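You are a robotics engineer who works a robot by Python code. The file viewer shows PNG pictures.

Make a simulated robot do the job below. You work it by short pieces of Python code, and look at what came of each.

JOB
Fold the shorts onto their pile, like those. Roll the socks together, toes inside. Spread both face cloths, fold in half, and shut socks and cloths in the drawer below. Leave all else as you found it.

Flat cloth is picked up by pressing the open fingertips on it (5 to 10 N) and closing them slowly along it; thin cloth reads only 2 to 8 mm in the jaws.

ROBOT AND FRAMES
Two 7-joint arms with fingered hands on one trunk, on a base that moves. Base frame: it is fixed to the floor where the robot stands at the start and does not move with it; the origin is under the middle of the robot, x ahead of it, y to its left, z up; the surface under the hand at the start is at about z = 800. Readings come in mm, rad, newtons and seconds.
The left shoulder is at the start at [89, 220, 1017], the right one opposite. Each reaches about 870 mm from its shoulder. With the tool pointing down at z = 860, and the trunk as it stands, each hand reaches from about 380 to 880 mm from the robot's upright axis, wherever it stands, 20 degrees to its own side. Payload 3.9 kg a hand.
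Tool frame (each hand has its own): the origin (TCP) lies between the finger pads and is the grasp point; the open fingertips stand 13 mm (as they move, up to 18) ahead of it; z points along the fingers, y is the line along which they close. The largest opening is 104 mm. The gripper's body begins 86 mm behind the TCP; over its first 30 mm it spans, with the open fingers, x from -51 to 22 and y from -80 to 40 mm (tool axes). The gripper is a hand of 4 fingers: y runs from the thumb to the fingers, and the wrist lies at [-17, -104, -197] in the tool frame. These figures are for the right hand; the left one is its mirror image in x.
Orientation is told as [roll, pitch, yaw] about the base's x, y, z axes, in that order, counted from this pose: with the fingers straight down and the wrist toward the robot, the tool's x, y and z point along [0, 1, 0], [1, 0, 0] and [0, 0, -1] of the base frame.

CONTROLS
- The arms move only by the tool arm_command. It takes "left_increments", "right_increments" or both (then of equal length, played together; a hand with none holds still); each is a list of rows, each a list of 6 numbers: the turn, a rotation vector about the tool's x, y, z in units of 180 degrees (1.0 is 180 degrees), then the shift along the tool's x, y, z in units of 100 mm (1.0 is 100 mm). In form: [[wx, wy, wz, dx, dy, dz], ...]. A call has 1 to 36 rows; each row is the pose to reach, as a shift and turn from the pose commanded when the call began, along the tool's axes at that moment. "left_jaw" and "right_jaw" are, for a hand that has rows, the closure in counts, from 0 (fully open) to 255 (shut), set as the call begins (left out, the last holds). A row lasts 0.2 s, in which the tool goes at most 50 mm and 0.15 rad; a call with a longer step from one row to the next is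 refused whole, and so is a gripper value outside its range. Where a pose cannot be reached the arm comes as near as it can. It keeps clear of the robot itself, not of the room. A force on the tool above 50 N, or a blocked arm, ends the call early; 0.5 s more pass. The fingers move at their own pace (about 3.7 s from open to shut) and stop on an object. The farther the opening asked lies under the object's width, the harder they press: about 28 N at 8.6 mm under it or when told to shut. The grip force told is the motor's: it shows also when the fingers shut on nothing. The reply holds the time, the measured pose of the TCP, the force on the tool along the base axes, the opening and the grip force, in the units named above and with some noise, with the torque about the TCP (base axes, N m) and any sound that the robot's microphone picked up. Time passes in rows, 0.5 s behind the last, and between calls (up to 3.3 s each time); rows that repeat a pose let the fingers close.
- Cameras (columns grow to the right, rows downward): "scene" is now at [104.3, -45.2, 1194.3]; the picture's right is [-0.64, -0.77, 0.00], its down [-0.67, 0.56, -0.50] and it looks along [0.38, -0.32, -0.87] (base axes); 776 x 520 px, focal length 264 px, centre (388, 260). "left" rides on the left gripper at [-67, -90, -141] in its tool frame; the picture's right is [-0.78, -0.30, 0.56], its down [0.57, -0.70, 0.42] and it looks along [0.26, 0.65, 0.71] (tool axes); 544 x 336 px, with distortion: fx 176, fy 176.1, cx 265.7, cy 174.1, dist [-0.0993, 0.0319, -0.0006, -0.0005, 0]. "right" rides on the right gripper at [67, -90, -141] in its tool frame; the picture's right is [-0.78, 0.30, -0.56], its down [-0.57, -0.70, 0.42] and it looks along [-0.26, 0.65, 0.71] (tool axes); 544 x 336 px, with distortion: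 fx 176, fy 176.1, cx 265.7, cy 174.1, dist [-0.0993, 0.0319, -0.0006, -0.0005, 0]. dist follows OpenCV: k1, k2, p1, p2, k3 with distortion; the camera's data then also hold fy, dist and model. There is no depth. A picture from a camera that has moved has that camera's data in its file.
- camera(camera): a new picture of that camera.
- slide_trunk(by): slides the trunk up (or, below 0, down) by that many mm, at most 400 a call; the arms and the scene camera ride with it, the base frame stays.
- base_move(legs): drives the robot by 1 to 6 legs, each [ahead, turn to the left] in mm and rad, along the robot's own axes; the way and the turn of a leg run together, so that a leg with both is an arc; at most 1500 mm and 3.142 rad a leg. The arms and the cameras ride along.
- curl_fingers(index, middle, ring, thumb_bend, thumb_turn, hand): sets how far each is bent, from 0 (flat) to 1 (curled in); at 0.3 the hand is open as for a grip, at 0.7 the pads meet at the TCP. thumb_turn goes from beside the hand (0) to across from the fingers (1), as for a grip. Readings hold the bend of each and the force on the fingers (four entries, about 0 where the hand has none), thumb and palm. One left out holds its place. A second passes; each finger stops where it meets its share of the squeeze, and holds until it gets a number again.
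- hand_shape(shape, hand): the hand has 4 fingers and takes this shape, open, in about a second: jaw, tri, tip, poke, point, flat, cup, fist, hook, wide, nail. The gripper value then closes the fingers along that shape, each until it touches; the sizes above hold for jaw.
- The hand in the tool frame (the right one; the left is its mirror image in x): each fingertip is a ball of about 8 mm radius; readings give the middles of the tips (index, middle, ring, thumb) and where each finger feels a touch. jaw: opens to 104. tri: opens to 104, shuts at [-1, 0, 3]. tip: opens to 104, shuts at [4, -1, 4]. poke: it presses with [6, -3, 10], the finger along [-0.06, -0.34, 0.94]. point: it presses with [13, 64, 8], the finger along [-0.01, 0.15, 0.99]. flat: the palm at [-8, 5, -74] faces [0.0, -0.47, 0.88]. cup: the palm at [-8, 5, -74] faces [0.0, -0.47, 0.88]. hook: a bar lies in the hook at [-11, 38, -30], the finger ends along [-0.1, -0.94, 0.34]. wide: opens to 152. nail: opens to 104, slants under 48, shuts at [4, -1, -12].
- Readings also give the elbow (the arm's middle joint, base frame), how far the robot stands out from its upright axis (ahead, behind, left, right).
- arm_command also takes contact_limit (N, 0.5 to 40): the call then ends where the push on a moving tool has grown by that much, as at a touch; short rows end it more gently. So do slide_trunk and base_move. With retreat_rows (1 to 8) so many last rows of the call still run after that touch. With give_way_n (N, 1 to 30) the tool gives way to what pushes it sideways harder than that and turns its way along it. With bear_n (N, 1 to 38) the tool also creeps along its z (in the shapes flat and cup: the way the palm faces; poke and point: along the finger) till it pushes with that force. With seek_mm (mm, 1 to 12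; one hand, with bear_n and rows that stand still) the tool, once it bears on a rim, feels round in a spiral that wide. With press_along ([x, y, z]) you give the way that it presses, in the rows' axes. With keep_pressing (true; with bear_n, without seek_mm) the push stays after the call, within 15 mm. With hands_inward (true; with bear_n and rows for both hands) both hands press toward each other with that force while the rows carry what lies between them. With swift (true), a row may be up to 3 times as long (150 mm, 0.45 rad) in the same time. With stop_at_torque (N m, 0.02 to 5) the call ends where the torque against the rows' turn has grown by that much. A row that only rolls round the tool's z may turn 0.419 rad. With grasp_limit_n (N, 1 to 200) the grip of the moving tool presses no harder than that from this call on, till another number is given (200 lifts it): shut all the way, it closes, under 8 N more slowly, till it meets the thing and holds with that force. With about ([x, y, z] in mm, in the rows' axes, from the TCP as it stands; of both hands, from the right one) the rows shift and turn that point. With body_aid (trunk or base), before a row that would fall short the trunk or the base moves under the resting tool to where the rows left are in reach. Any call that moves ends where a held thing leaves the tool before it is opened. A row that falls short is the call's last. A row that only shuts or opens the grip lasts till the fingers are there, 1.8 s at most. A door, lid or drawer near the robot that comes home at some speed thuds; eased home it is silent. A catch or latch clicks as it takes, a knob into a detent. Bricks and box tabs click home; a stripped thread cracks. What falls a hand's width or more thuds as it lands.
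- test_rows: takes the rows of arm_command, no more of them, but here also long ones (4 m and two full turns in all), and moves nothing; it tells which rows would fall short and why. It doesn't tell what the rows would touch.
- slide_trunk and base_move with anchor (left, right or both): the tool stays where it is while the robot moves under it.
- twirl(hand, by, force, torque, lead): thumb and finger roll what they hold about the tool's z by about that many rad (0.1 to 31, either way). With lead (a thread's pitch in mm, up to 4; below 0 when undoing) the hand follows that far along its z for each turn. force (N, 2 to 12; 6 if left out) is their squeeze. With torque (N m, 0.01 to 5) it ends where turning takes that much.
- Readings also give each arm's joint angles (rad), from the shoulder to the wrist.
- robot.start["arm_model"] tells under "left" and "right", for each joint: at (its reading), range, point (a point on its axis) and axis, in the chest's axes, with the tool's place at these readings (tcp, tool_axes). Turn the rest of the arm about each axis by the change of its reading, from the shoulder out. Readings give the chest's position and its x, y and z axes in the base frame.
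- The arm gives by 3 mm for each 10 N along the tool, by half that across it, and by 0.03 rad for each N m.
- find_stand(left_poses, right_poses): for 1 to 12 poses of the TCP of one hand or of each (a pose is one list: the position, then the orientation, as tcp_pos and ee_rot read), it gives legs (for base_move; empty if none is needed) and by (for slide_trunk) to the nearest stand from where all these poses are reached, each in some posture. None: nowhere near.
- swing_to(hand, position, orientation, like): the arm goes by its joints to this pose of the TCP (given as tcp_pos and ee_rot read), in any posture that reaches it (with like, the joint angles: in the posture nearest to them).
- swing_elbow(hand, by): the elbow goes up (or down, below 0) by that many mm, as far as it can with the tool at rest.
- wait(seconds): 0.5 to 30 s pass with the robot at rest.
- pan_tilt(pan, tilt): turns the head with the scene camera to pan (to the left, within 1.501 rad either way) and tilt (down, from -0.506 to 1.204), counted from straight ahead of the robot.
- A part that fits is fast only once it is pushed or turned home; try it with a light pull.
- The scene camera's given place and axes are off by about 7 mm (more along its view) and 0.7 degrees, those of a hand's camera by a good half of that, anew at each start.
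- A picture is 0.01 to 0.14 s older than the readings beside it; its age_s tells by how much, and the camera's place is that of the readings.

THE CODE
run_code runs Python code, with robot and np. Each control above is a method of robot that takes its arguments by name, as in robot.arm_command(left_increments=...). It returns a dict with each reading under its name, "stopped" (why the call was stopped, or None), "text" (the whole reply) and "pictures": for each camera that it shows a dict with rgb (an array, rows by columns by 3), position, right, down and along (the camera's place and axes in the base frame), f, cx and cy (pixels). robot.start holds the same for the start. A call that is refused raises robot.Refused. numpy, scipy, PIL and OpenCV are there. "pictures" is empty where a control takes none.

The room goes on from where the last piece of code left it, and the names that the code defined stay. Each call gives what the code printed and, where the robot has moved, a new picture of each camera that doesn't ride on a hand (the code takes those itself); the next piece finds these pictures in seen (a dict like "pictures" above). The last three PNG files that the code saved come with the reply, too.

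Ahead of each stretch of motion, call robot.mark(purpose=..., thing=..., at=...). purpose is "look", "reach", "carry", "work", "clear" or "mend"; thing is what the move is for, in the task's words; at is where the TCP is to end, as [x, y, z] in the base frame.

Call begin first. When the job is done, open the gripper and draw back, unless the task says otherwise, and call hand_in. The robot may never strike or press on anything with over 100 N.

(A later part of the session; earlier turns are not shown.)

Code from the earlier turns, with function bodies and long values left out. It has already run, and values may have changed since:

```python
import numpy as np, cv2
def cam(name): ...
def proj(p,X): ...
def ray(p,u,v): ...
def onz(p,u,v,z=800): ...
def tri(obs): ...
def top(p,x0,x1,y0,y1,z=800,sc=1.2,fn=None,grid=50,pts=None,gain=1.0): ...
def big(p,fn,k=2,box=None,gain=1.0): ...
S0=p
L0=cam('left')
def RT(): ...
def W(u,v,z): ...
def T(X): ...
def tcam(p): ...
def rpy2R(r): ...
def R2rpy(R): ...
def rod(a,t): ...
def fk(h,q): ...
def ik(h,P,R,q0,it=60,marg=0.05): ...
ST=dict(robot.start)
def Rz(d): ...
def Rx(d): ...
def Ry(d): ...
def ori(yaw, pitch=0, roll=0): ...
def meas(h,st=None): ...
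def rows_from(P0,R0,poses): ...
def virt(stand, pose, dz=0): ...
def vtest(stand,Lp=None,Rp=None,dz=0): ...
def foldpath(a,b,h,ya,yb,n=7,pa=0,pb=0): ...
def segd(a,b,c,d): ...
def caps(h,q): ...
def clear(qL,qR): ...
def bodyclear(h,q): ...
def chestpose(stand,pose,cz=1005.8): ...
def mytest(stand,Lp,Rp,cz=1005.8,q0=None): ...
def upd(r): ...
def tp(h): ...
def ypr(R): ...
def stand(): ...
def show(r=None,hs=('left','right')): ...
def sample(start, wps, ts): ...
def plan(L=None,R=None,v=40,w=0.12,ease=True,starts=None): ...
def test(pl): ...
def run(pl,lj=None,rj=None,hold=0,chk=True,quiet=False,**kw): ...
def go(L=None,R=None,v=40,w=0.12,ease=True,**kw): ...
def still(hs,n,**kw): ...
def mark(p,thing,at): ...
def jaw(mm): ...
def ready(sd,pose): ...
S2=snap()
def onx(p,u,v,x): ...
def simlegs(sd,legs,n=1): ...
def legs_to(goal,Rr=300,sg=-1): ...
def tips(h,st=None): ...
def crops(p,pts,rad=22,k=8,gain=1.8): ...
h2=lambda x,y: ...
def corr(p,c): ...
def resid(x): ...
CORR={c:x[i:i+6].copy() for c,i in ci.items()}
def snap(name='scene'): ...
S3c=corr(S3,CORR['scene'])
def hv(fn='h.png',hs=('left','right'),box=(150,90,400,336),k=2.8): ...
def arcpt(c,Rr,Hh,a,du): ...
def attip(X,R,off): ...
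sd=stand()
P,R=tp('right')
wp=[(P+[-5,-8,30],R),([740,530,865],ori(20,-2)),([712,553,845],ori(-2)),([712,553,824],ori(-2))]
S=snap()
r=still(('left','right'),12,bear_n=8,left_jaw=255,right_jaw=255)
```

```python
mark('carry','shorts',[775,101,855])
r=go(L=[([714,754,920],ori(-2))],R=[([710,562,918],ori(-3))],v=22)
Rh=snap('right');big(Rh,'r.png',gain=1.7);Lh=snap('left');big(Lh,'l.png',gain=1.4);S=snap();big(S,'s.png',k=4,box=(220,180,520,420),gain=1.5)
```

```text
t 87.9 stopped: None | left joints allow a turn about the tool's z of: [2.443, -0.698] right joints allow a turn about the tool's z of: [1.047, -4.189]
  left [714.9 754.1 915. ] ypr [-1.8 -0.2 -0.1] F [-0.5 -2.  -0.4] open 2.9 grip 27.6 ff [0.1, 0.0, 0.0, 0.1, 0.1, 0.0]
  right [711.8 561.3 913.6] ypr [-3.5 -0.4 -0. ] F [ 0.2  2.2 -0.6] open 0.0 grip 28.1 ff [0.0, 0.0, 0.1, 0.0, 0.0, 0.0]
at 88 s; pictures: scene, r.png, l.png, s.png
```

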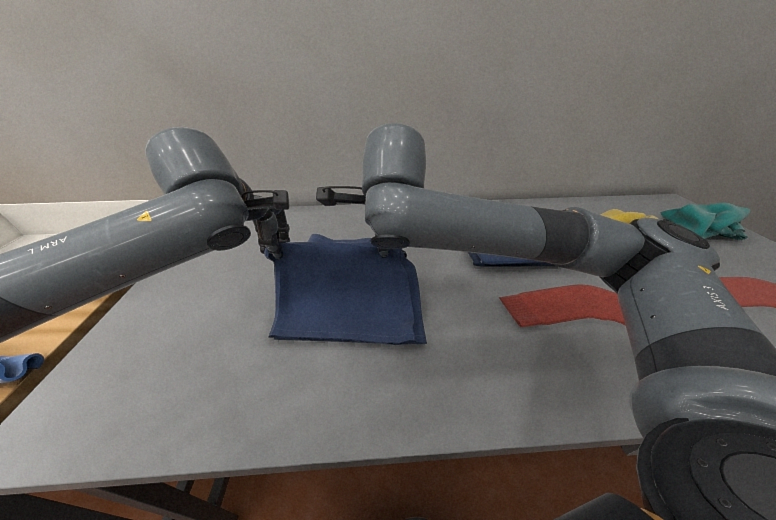

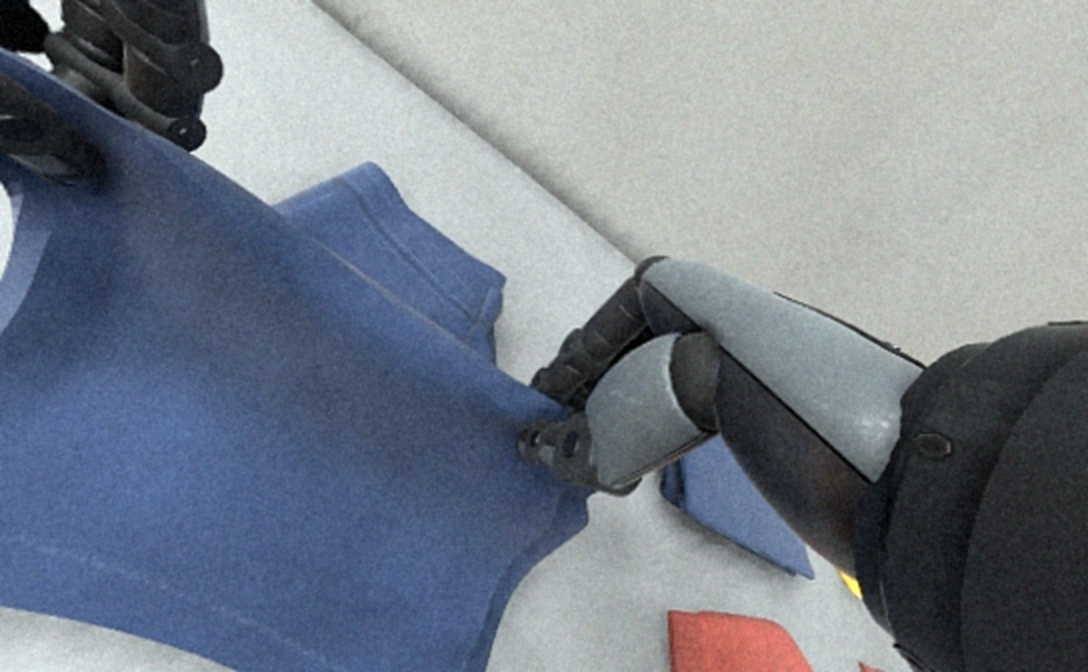

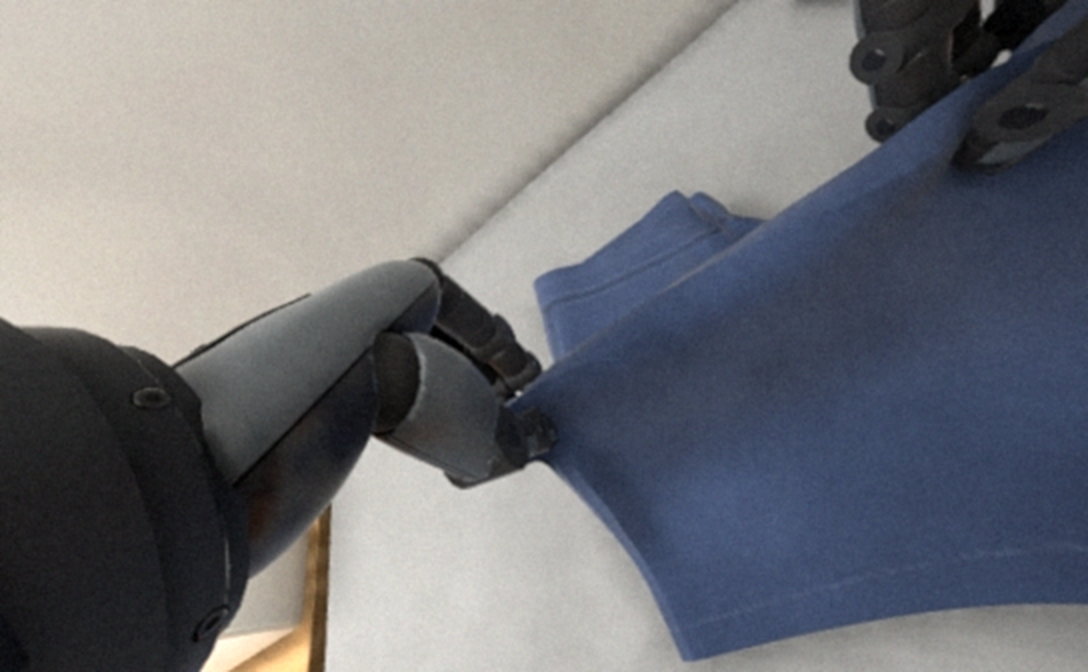

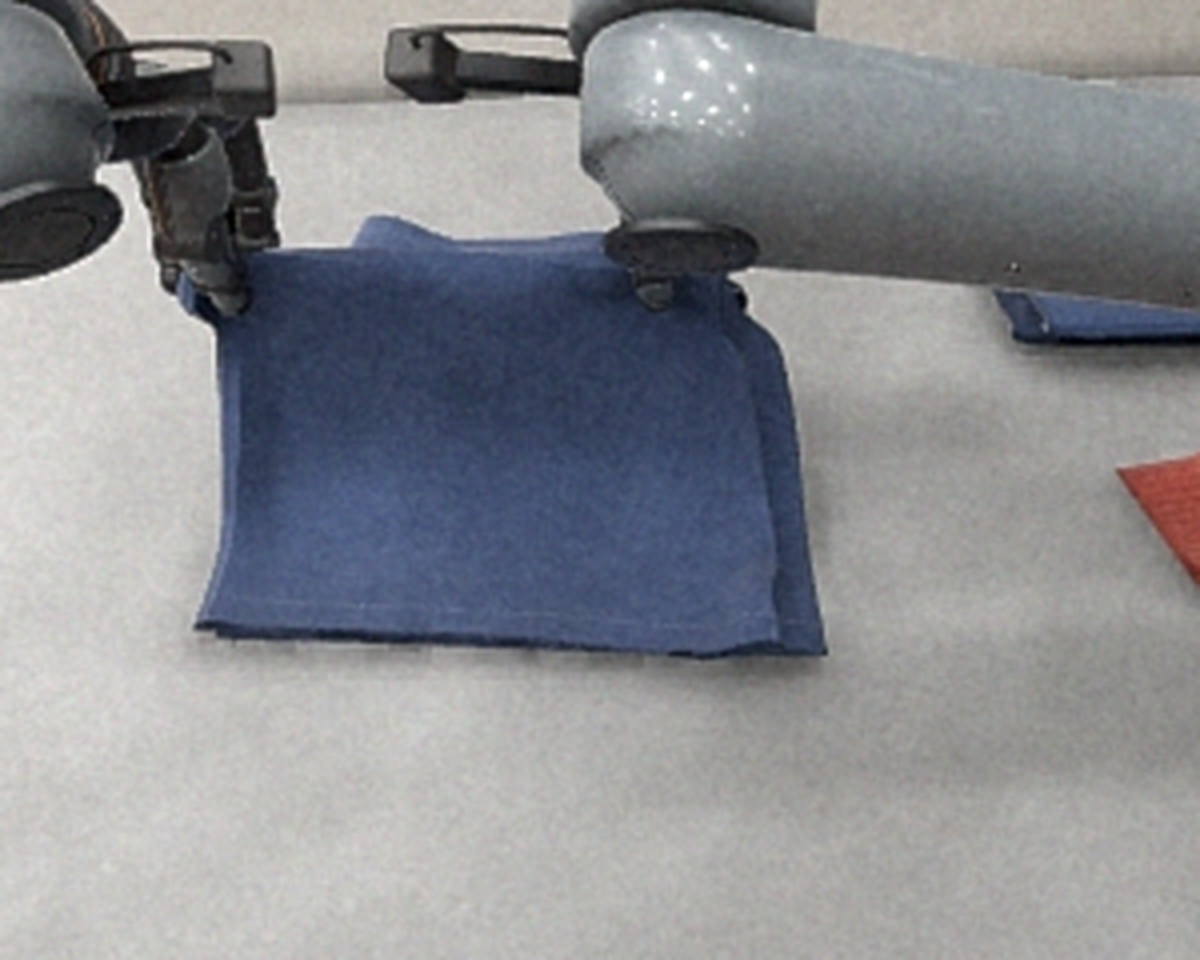

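```python
r=go(L=[([720,753,1125],ori(-2,15))],R=[([716,564,1123],ori(-3,15))],v=35)
S=snap();big(S,'s0.png',k=3,box=(180,60,560,420),gain=1.5)
SD2=(140,100,10)
lg=legs_to(SD2,90,sg=1);print(lg);print(simlegs(stand(),lg,2))
```

```text
t 90.0 stopped: None | left joints allow a turn about the tool's z of: [2.094, -0.524] right joints allow a turn about the tool's z of: [0.873, -2.793]
  left [ 721.6  753.  1124.8] ypr [-1.8 14.6  0.2] F [-0.8 -0.3 -1.6] open 2.0 grip 28.3 ff [0.1, 0.0, 0.0, 0.0, 0.0, 0.0]
  right [ 716.7  564.6 1122.6] ypr [-2.8 15.  -0.2] F [ 0.4  0.3 -0.7] open 0.0 grip 27.7 ff [0.0, 0.0, 0.0, 0.0, 0.0, 0.0]
[[0.0, -2.1122035778028527], [372.7823685055149, 0.0], [185.03694963392223, 2.0559661070435804]]
[[ 152.6  571.1  -47.3]
 [ 152.6  571.1 -107.8]
 [  95.7  393.6 -107.8]
 [  38.7  216.1 -107.8]
 [  56.6  129.5  -48.9]
 [ 140.   100.    10. ]]
at 91 s; pictures: scene, s0.png
```

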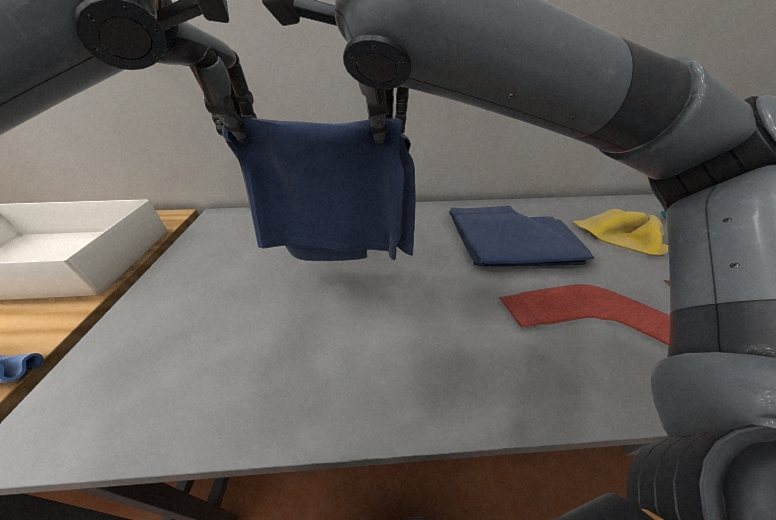

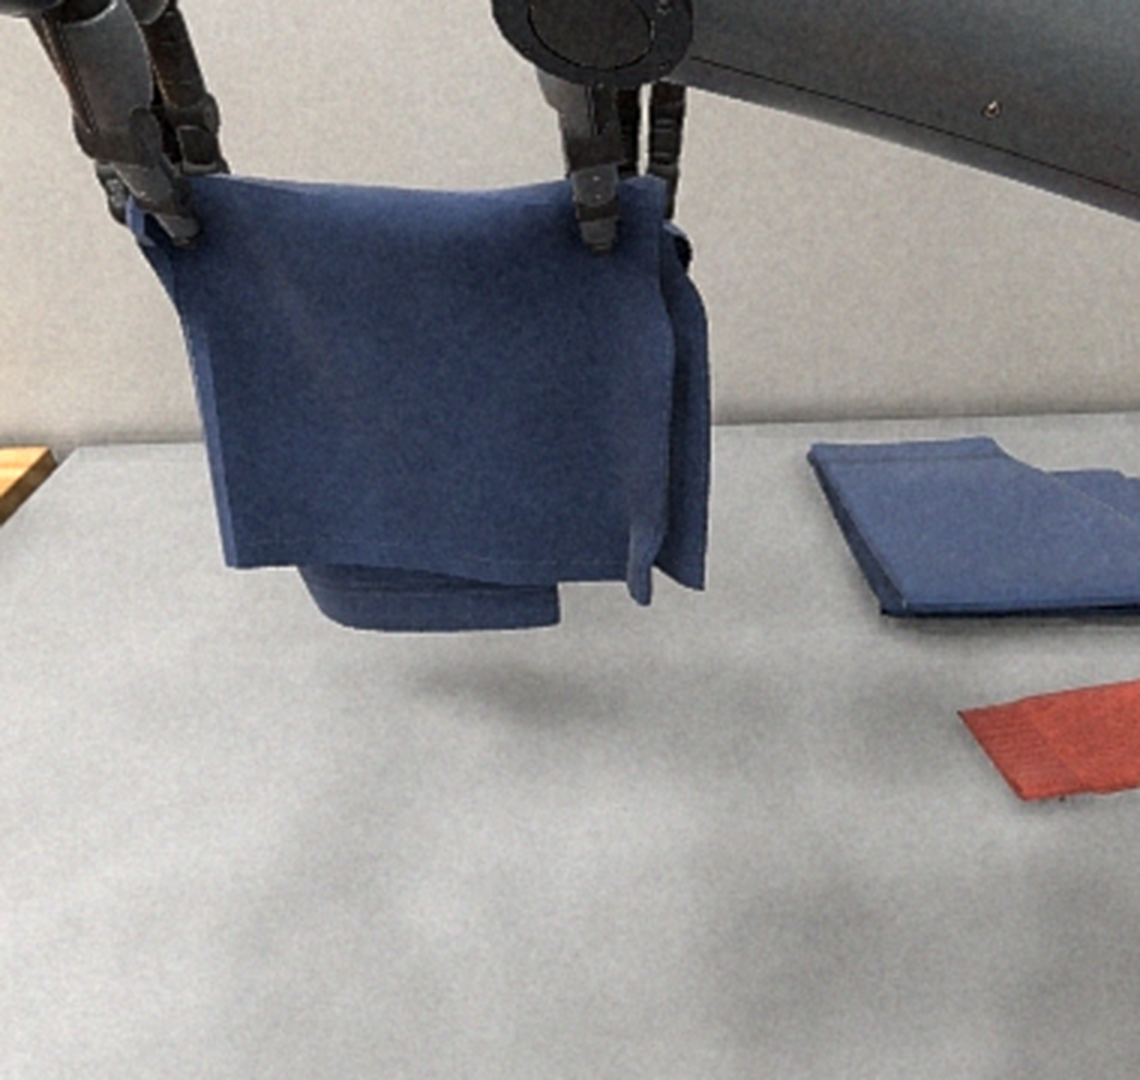

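```python
lg=legs_to(SD2,30,sg=1);print(lg)
r=upd(robot.base_move(legs=lg));show(r);print(stand())
S=snap();big(S,'s0.png',k=2,gain=1.3)
top(S,370,1120,-300,500,z=828,sc=1.5,fn='t1.png',gain=1.5);
```

```text
[[0.0, -1.9098789677190398], [440.87954363723264, 0.0], [55.60924490879303, 1.8536414969597677]]
t 104.5 stopped: None | 
  left [ 722.3  259.5 1124.4] ypr [-3.8 14.5  0.1] F [-0.5 -0.9 -1.2] open 0.0 grip 28.3 ff [0.0, 0.0, 0.1, 0.0, 0.0, 0.1]
  right [ 710.3   71.8 1122.3] ypr [-4.7 15.  -0.3] F [ 0.8  0.4 -0.8] open 0.0 grip 27.9 ff [0.1, 0.1, 0.0, 0.1, 0.0, 0.0]
(np.float64(149.59799442003856), np.float64(98.325480245469), 11.5032963396042)
at 105 s; pictures: scene, s0.png, t1.png
```

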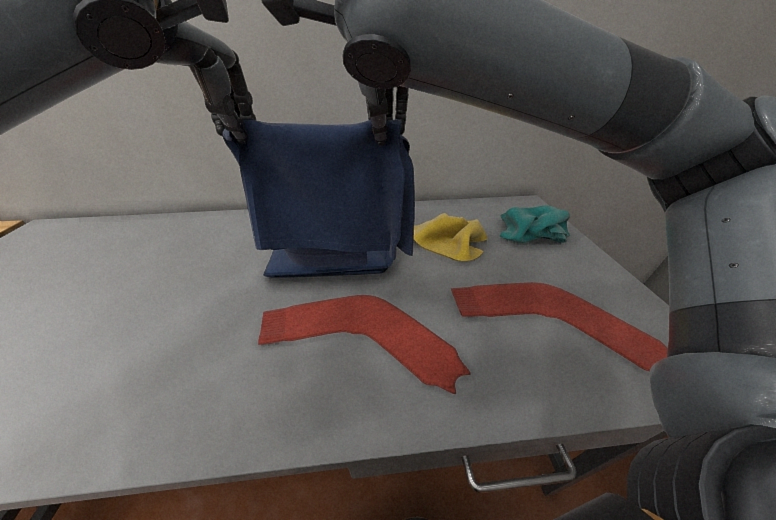

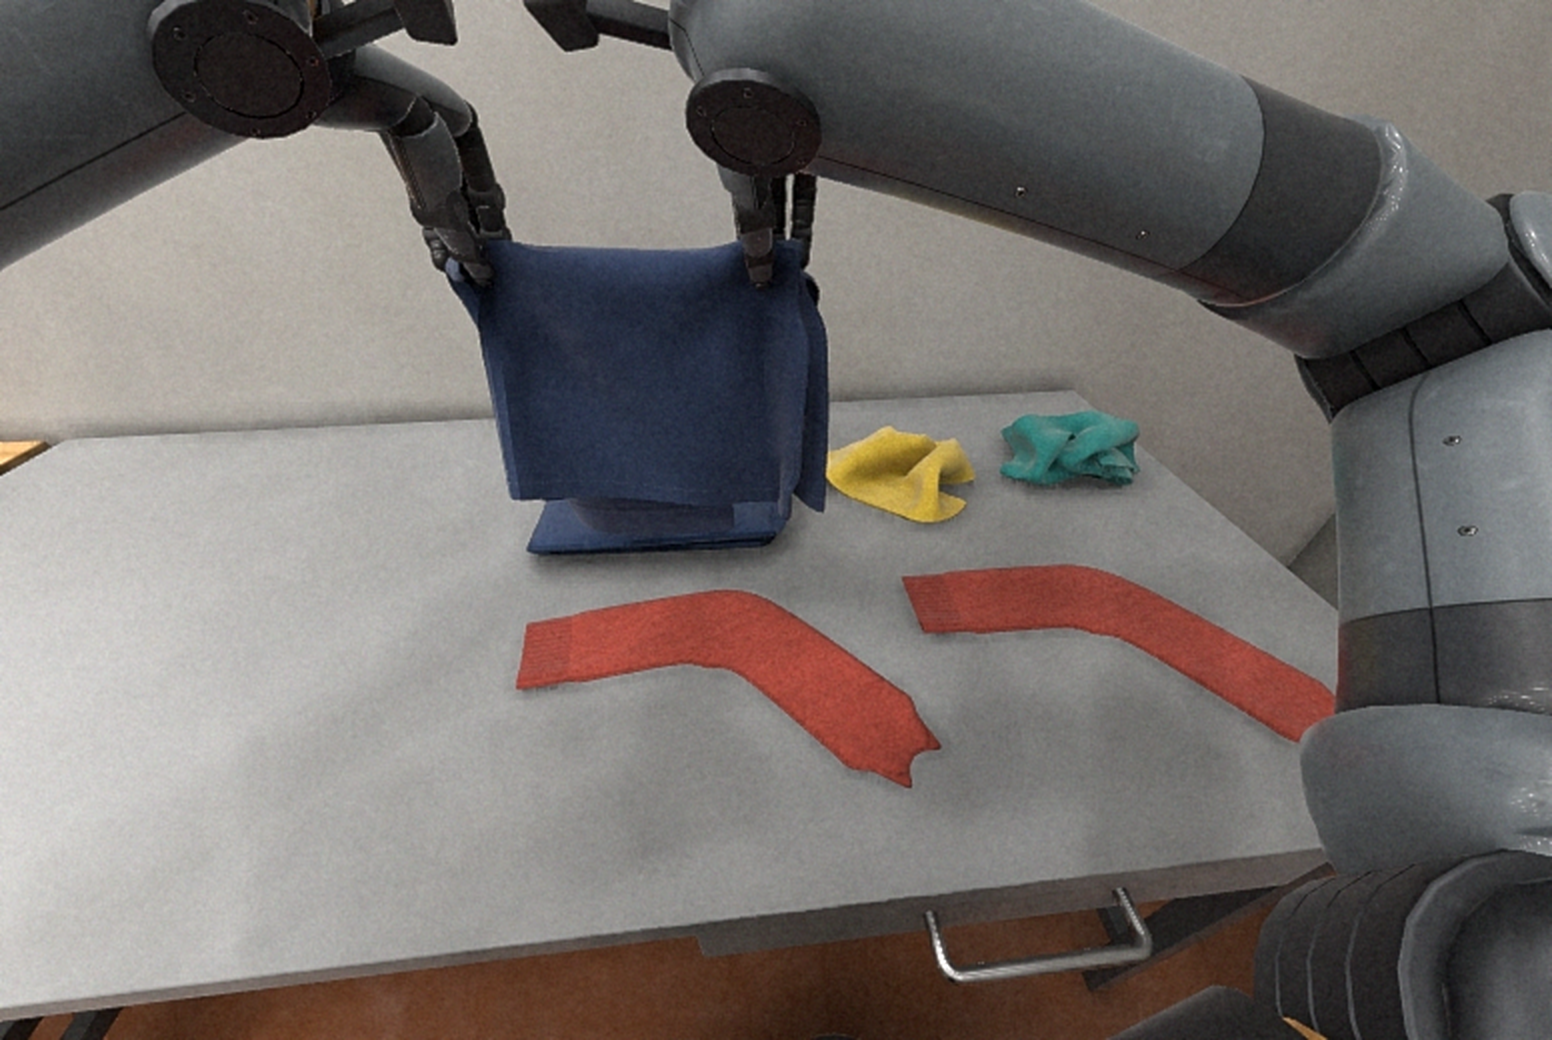

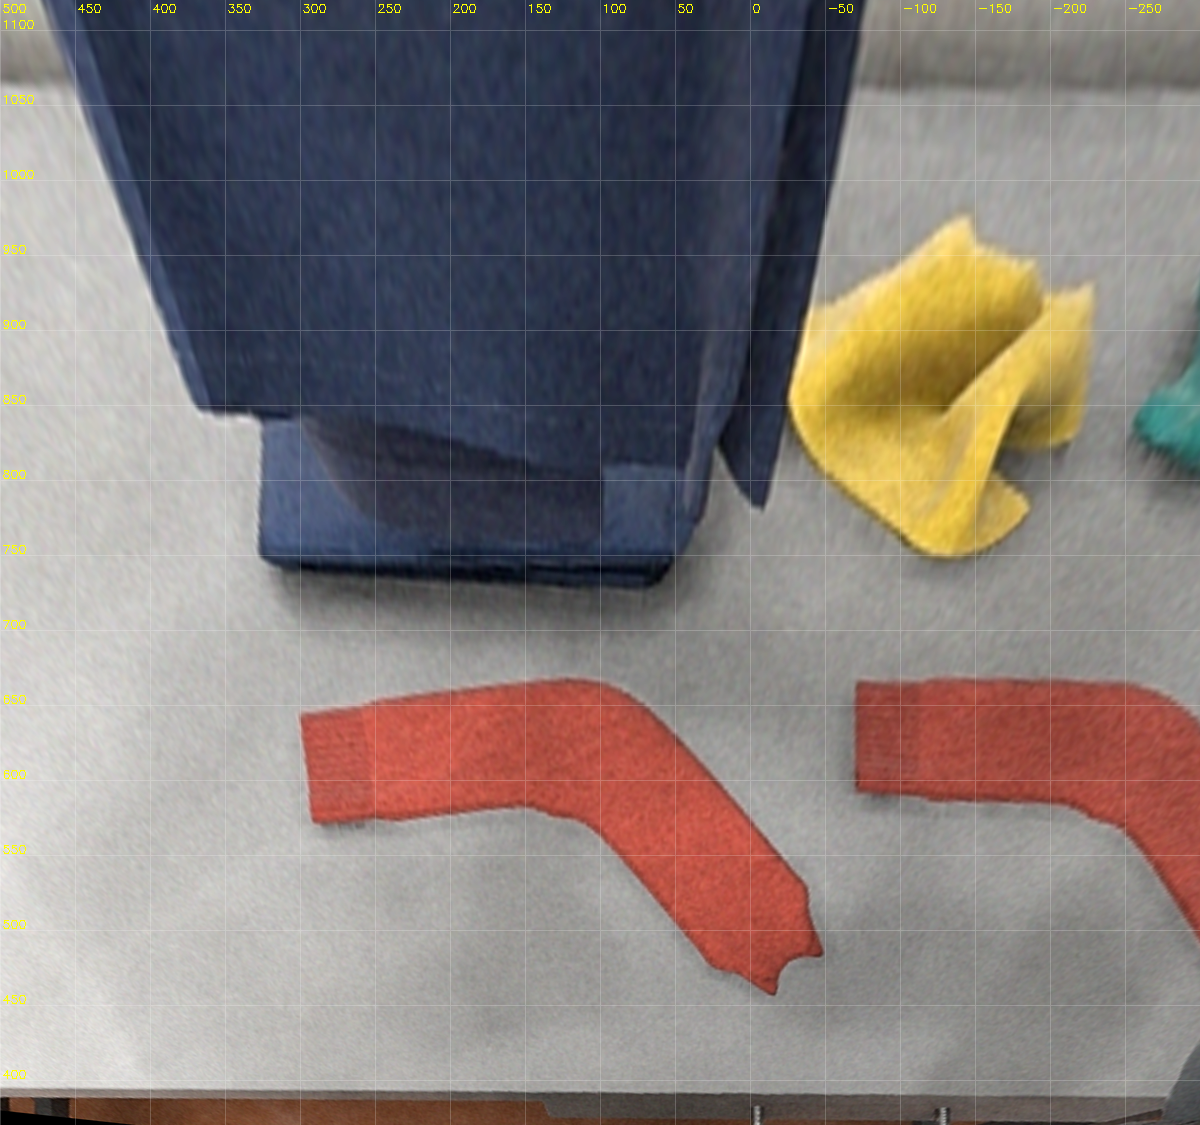

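```python
def both(u,z,p,v=301): return ([u+3,v,z],ori(-2,p)),([u-4,v-189,z-1],ori(-3,p))
ws=[both(850,1115,22,290),both(975,1090,28),both(975,1062,28),both(925,1012,30)]
pl=plan(L=[w[0] for w in ws],R=[w[1] for w in ws],v=30);print(test(pl))
r=run(pl)
S=snap();big(S,'s0.png',k=4,box=(200,100,500,340),gain=1.6)
Rh=snap('right');big(Rh,'r.png',gain=1.7);Lh=snap('left');big(Lh,'l.png',gain=1.4)
```

```text
every row is in reach
t 110.9 stopped: None | left joints allow a turn about the tool's z of: [1.222, -0.524] right joints allow a turn about the tool's z of: [0.698, -2.094]
  left [ 927.6  299.9 1012. ] ypr [-2.2 29.8  0.1] F [-1.7 -2.6 -1.1] open 0.0 grip 27.9 ff [0.0, 0.0, 0.1, 0.0, 0.0, 0.2]
  right [ 921.2  112.  1011. ] ypr [-3. 30. -0.] F [0.8 2.5 0.1] open 0.0 grip 28.7 ff [0.1, 0.0, 0.0, 0.0, 0.1, 0.0]
at 112 s; pictures: scene, s0.png, r.png, l.png
```

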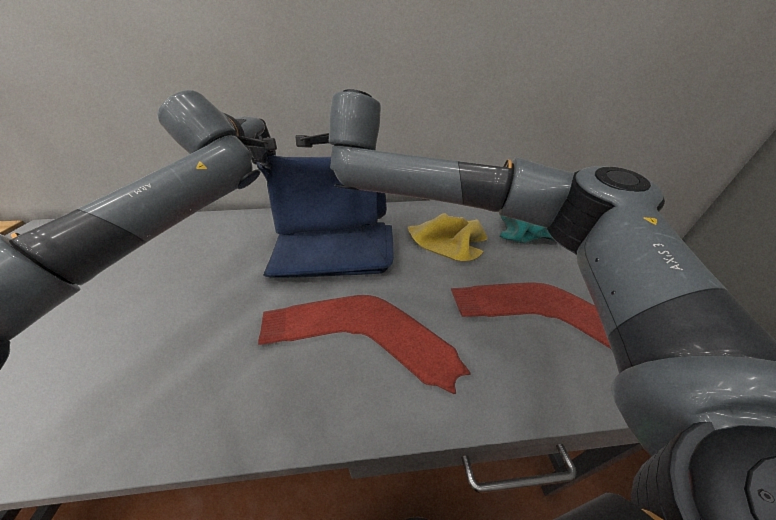

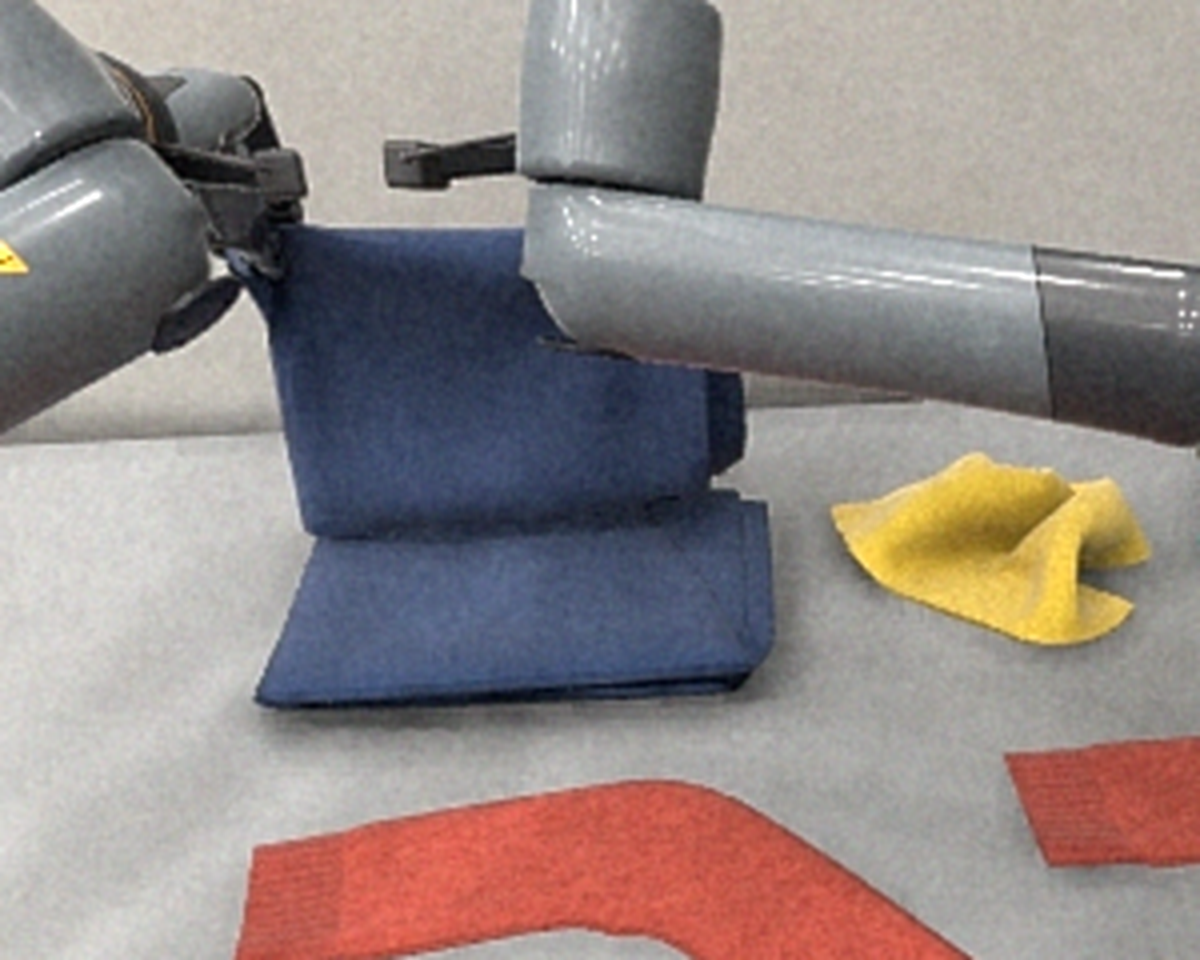

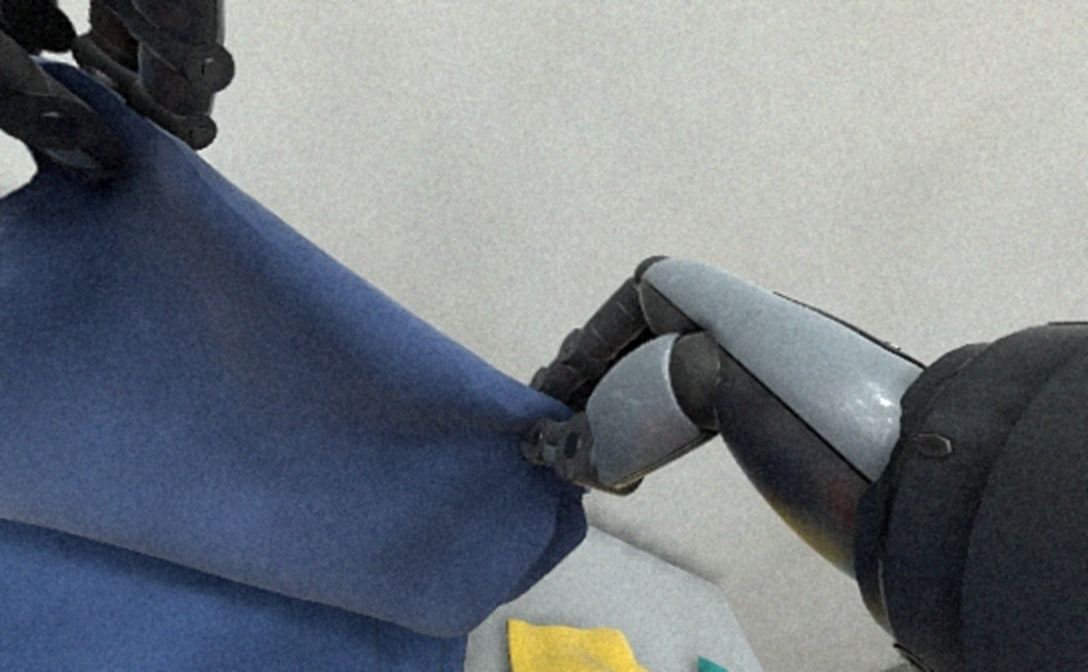

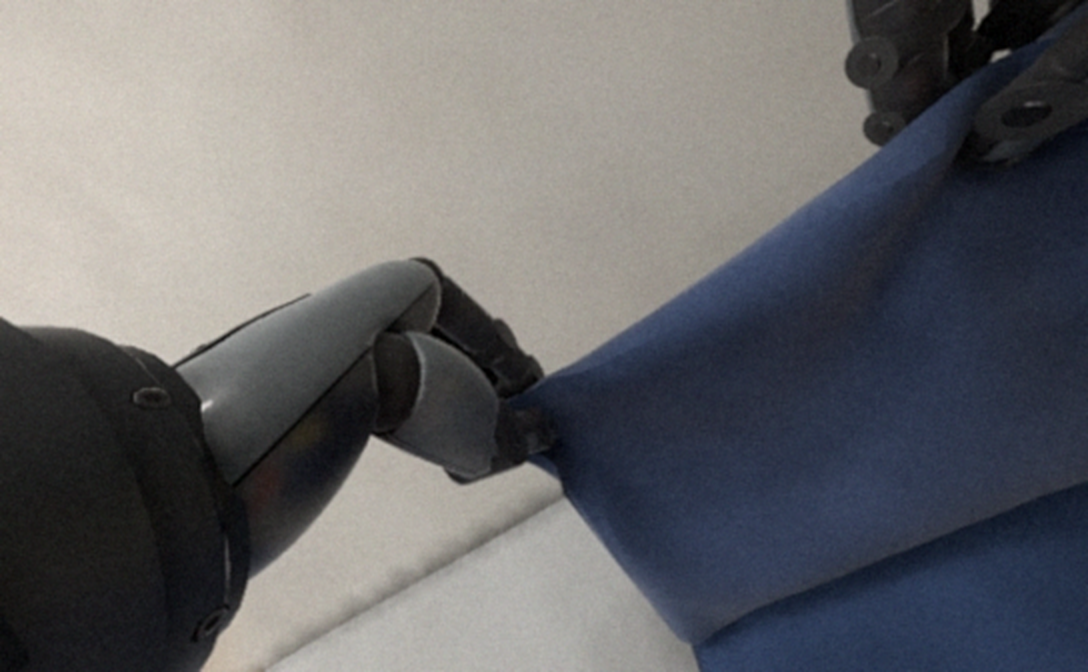

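```python
def both(u,z,p,v=301): return ([u+3,v,z],ori(-2,p)),([u-4,v-187,z-1],ori(-3,p))
ws=[both(855,945,33,297),both(795,885,37,296),both(775,866,38,296)]
r=go(L=[w[0] for w in ws],R=[w[1] for w in ws],v=25)
S=snap();big(S,'s0.png',k=4,box=(200,100,500,340),gain=1.6)
Rh=snap('right');big(Rh,'r.png',gain=1.7);Lh=snap('left');big(Lh,'l.png',gain=1.4)
```

```text
t 114.2 stopped: None | left joints allow a turn about the tool's z of: [6.109, -0.698] right joints allow a turn about the tool's z of: [1.047, -1.745]
  left [778.1 296.  867. ] ypr [-1.7 38.4 -0.4] F [-1.6 -1.1  1.6] open 0.0 grip 27.8 ff [0.1, 0.0, 0.0, 0.0, 0.0, 0.1]
  right [770.1 109.3 866.3] ypr [-3.  38.2  0.2] F [ 1.7 -0.3  1.7] open 0.0 grip 27.6 ff [0.1, 0.1, 0.0, 0.1, 0.1, 0.1]
at 114 s; pictures: scene, s0.png, r.png, l.png
```

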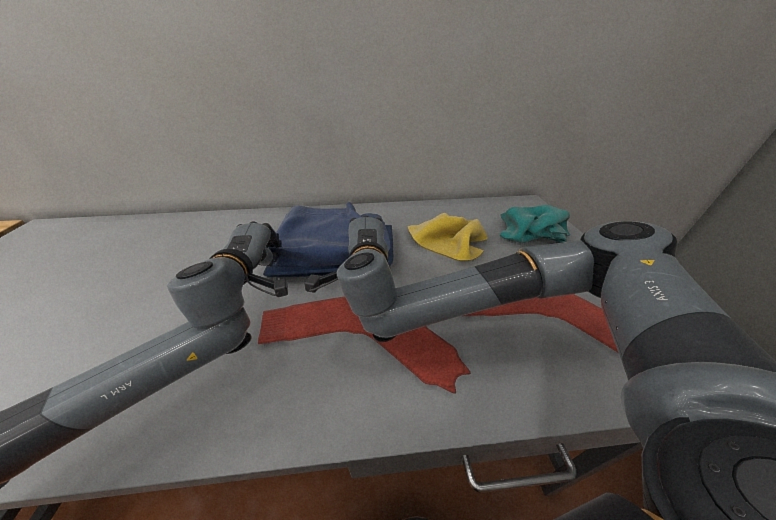

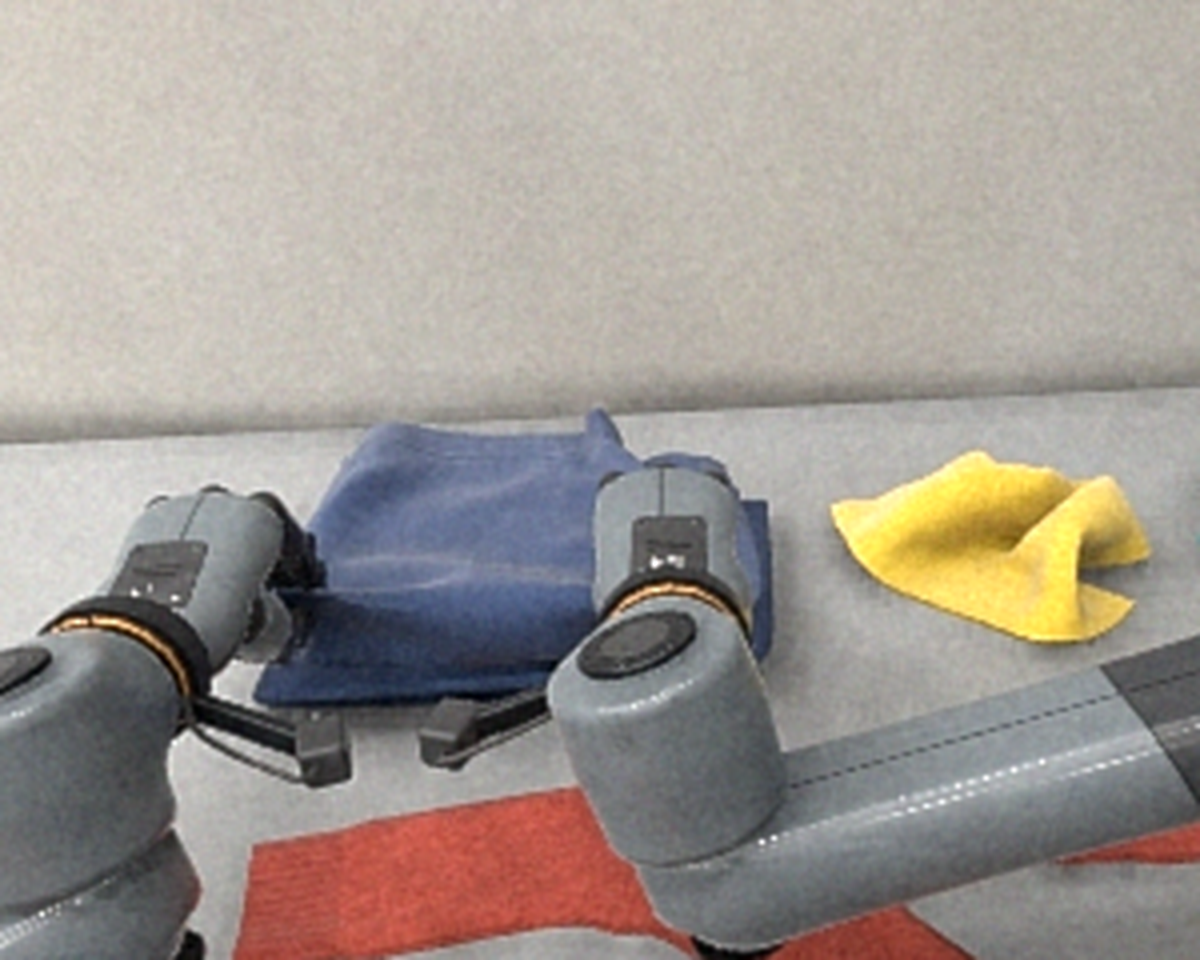

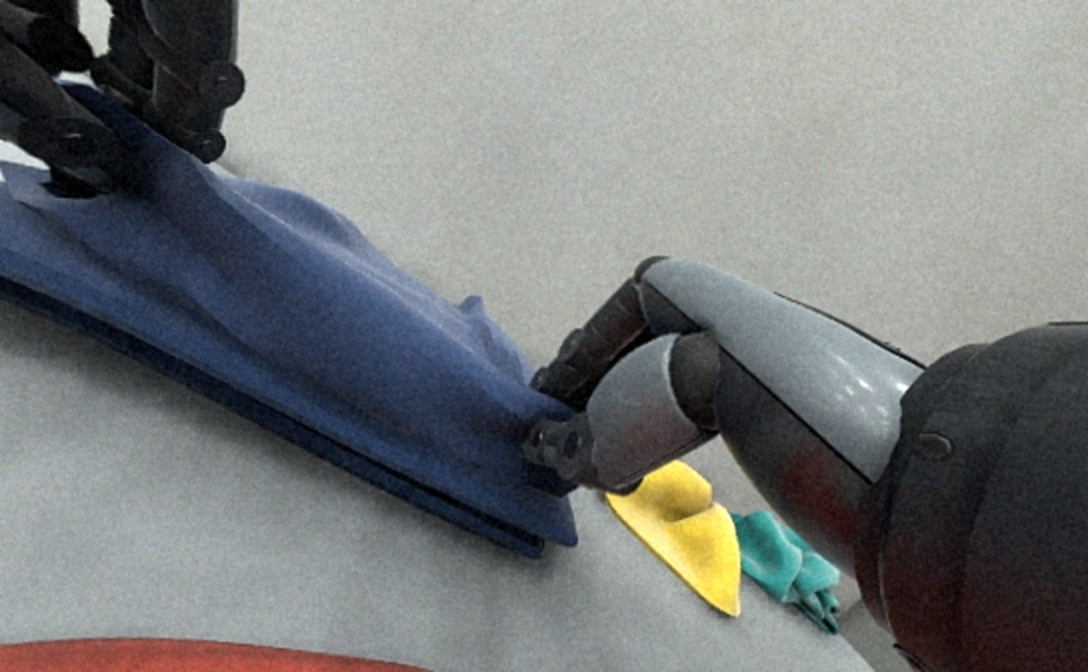

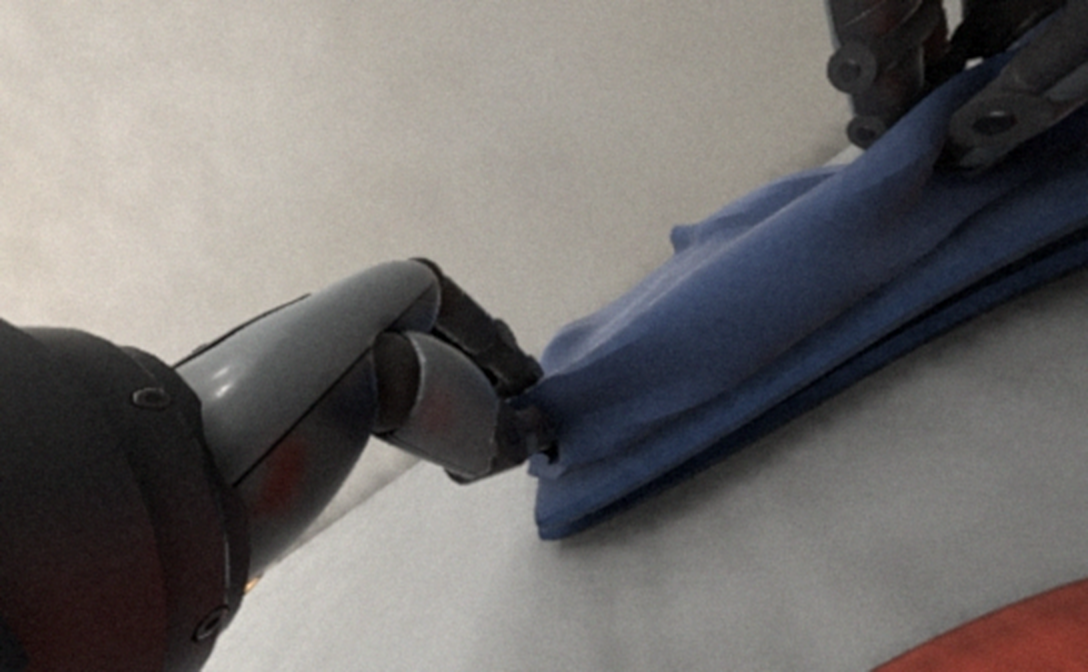

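```python
S2c=corr(S2,CORR['scene']);S0c=corr(tcam(S0),CORR['scene']);L0c=corr(tcam(L0),CORR['left'])
print('pile FL',tri([(S,263.7,274),(Lh,*h2(539,533)),(S2c,460+12/8,160+385/8)]))
print('pile FL',tri([(S,263.7,274),(Lh,*h2(539,533))]))
print('pile FR top',tri([(S2c,460+878/8,160+685/8),(S0c,130+1095/8,65+475/8),(L0c,*h2(655,78))]))
print('pile BL',tri([(S2c,460+318/8,160+120/8),(S0c,130+108/8,65+188/8),(S3c,595,237)]))
print('waist nub',tri([(S,200+597/4,100+410/4),(Lh,*h2(673,229)),(Rh,*h2(474,297))]))
print('bulge',tri([(Lh,*h2(528,470)),(Rh,*h2(18,205))]))
big(Lh,'l.png',k=5,box=(240,80,520,290),gain=2);big(Rh,'r.png',k=4.5,box=(0,40,320,300),gain=2.5)
```

```text
pile FL (array([785.1, 341.6, 799.7]), [1.2635411578172815, 1.135311147181127, 0.5457313931152341])
pile FL (array([785.9, 341.9, 798.8]), [1.166620463962264, 1.1666204639622535])
pile FR top (array([757.3,  49.7, 820.4]), [4.288269992859798, 1.6363083062507864, 5.869803419440698])
pile BL (array([1028.9,  331. ,  819.2]), [1.8102203651992244, 1.3890983365014467, 2.073427299231644])
waist nub (array([992.5, 140.1, 865.6]), [4.068420872439776, 6.668275240692507, 10.283879597755774])
bulge (array([752.8, 300.7, 845.9]), [8.706471682122768, 8.7064716821226])
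at 114 s; pictures: l.png, r.png
```

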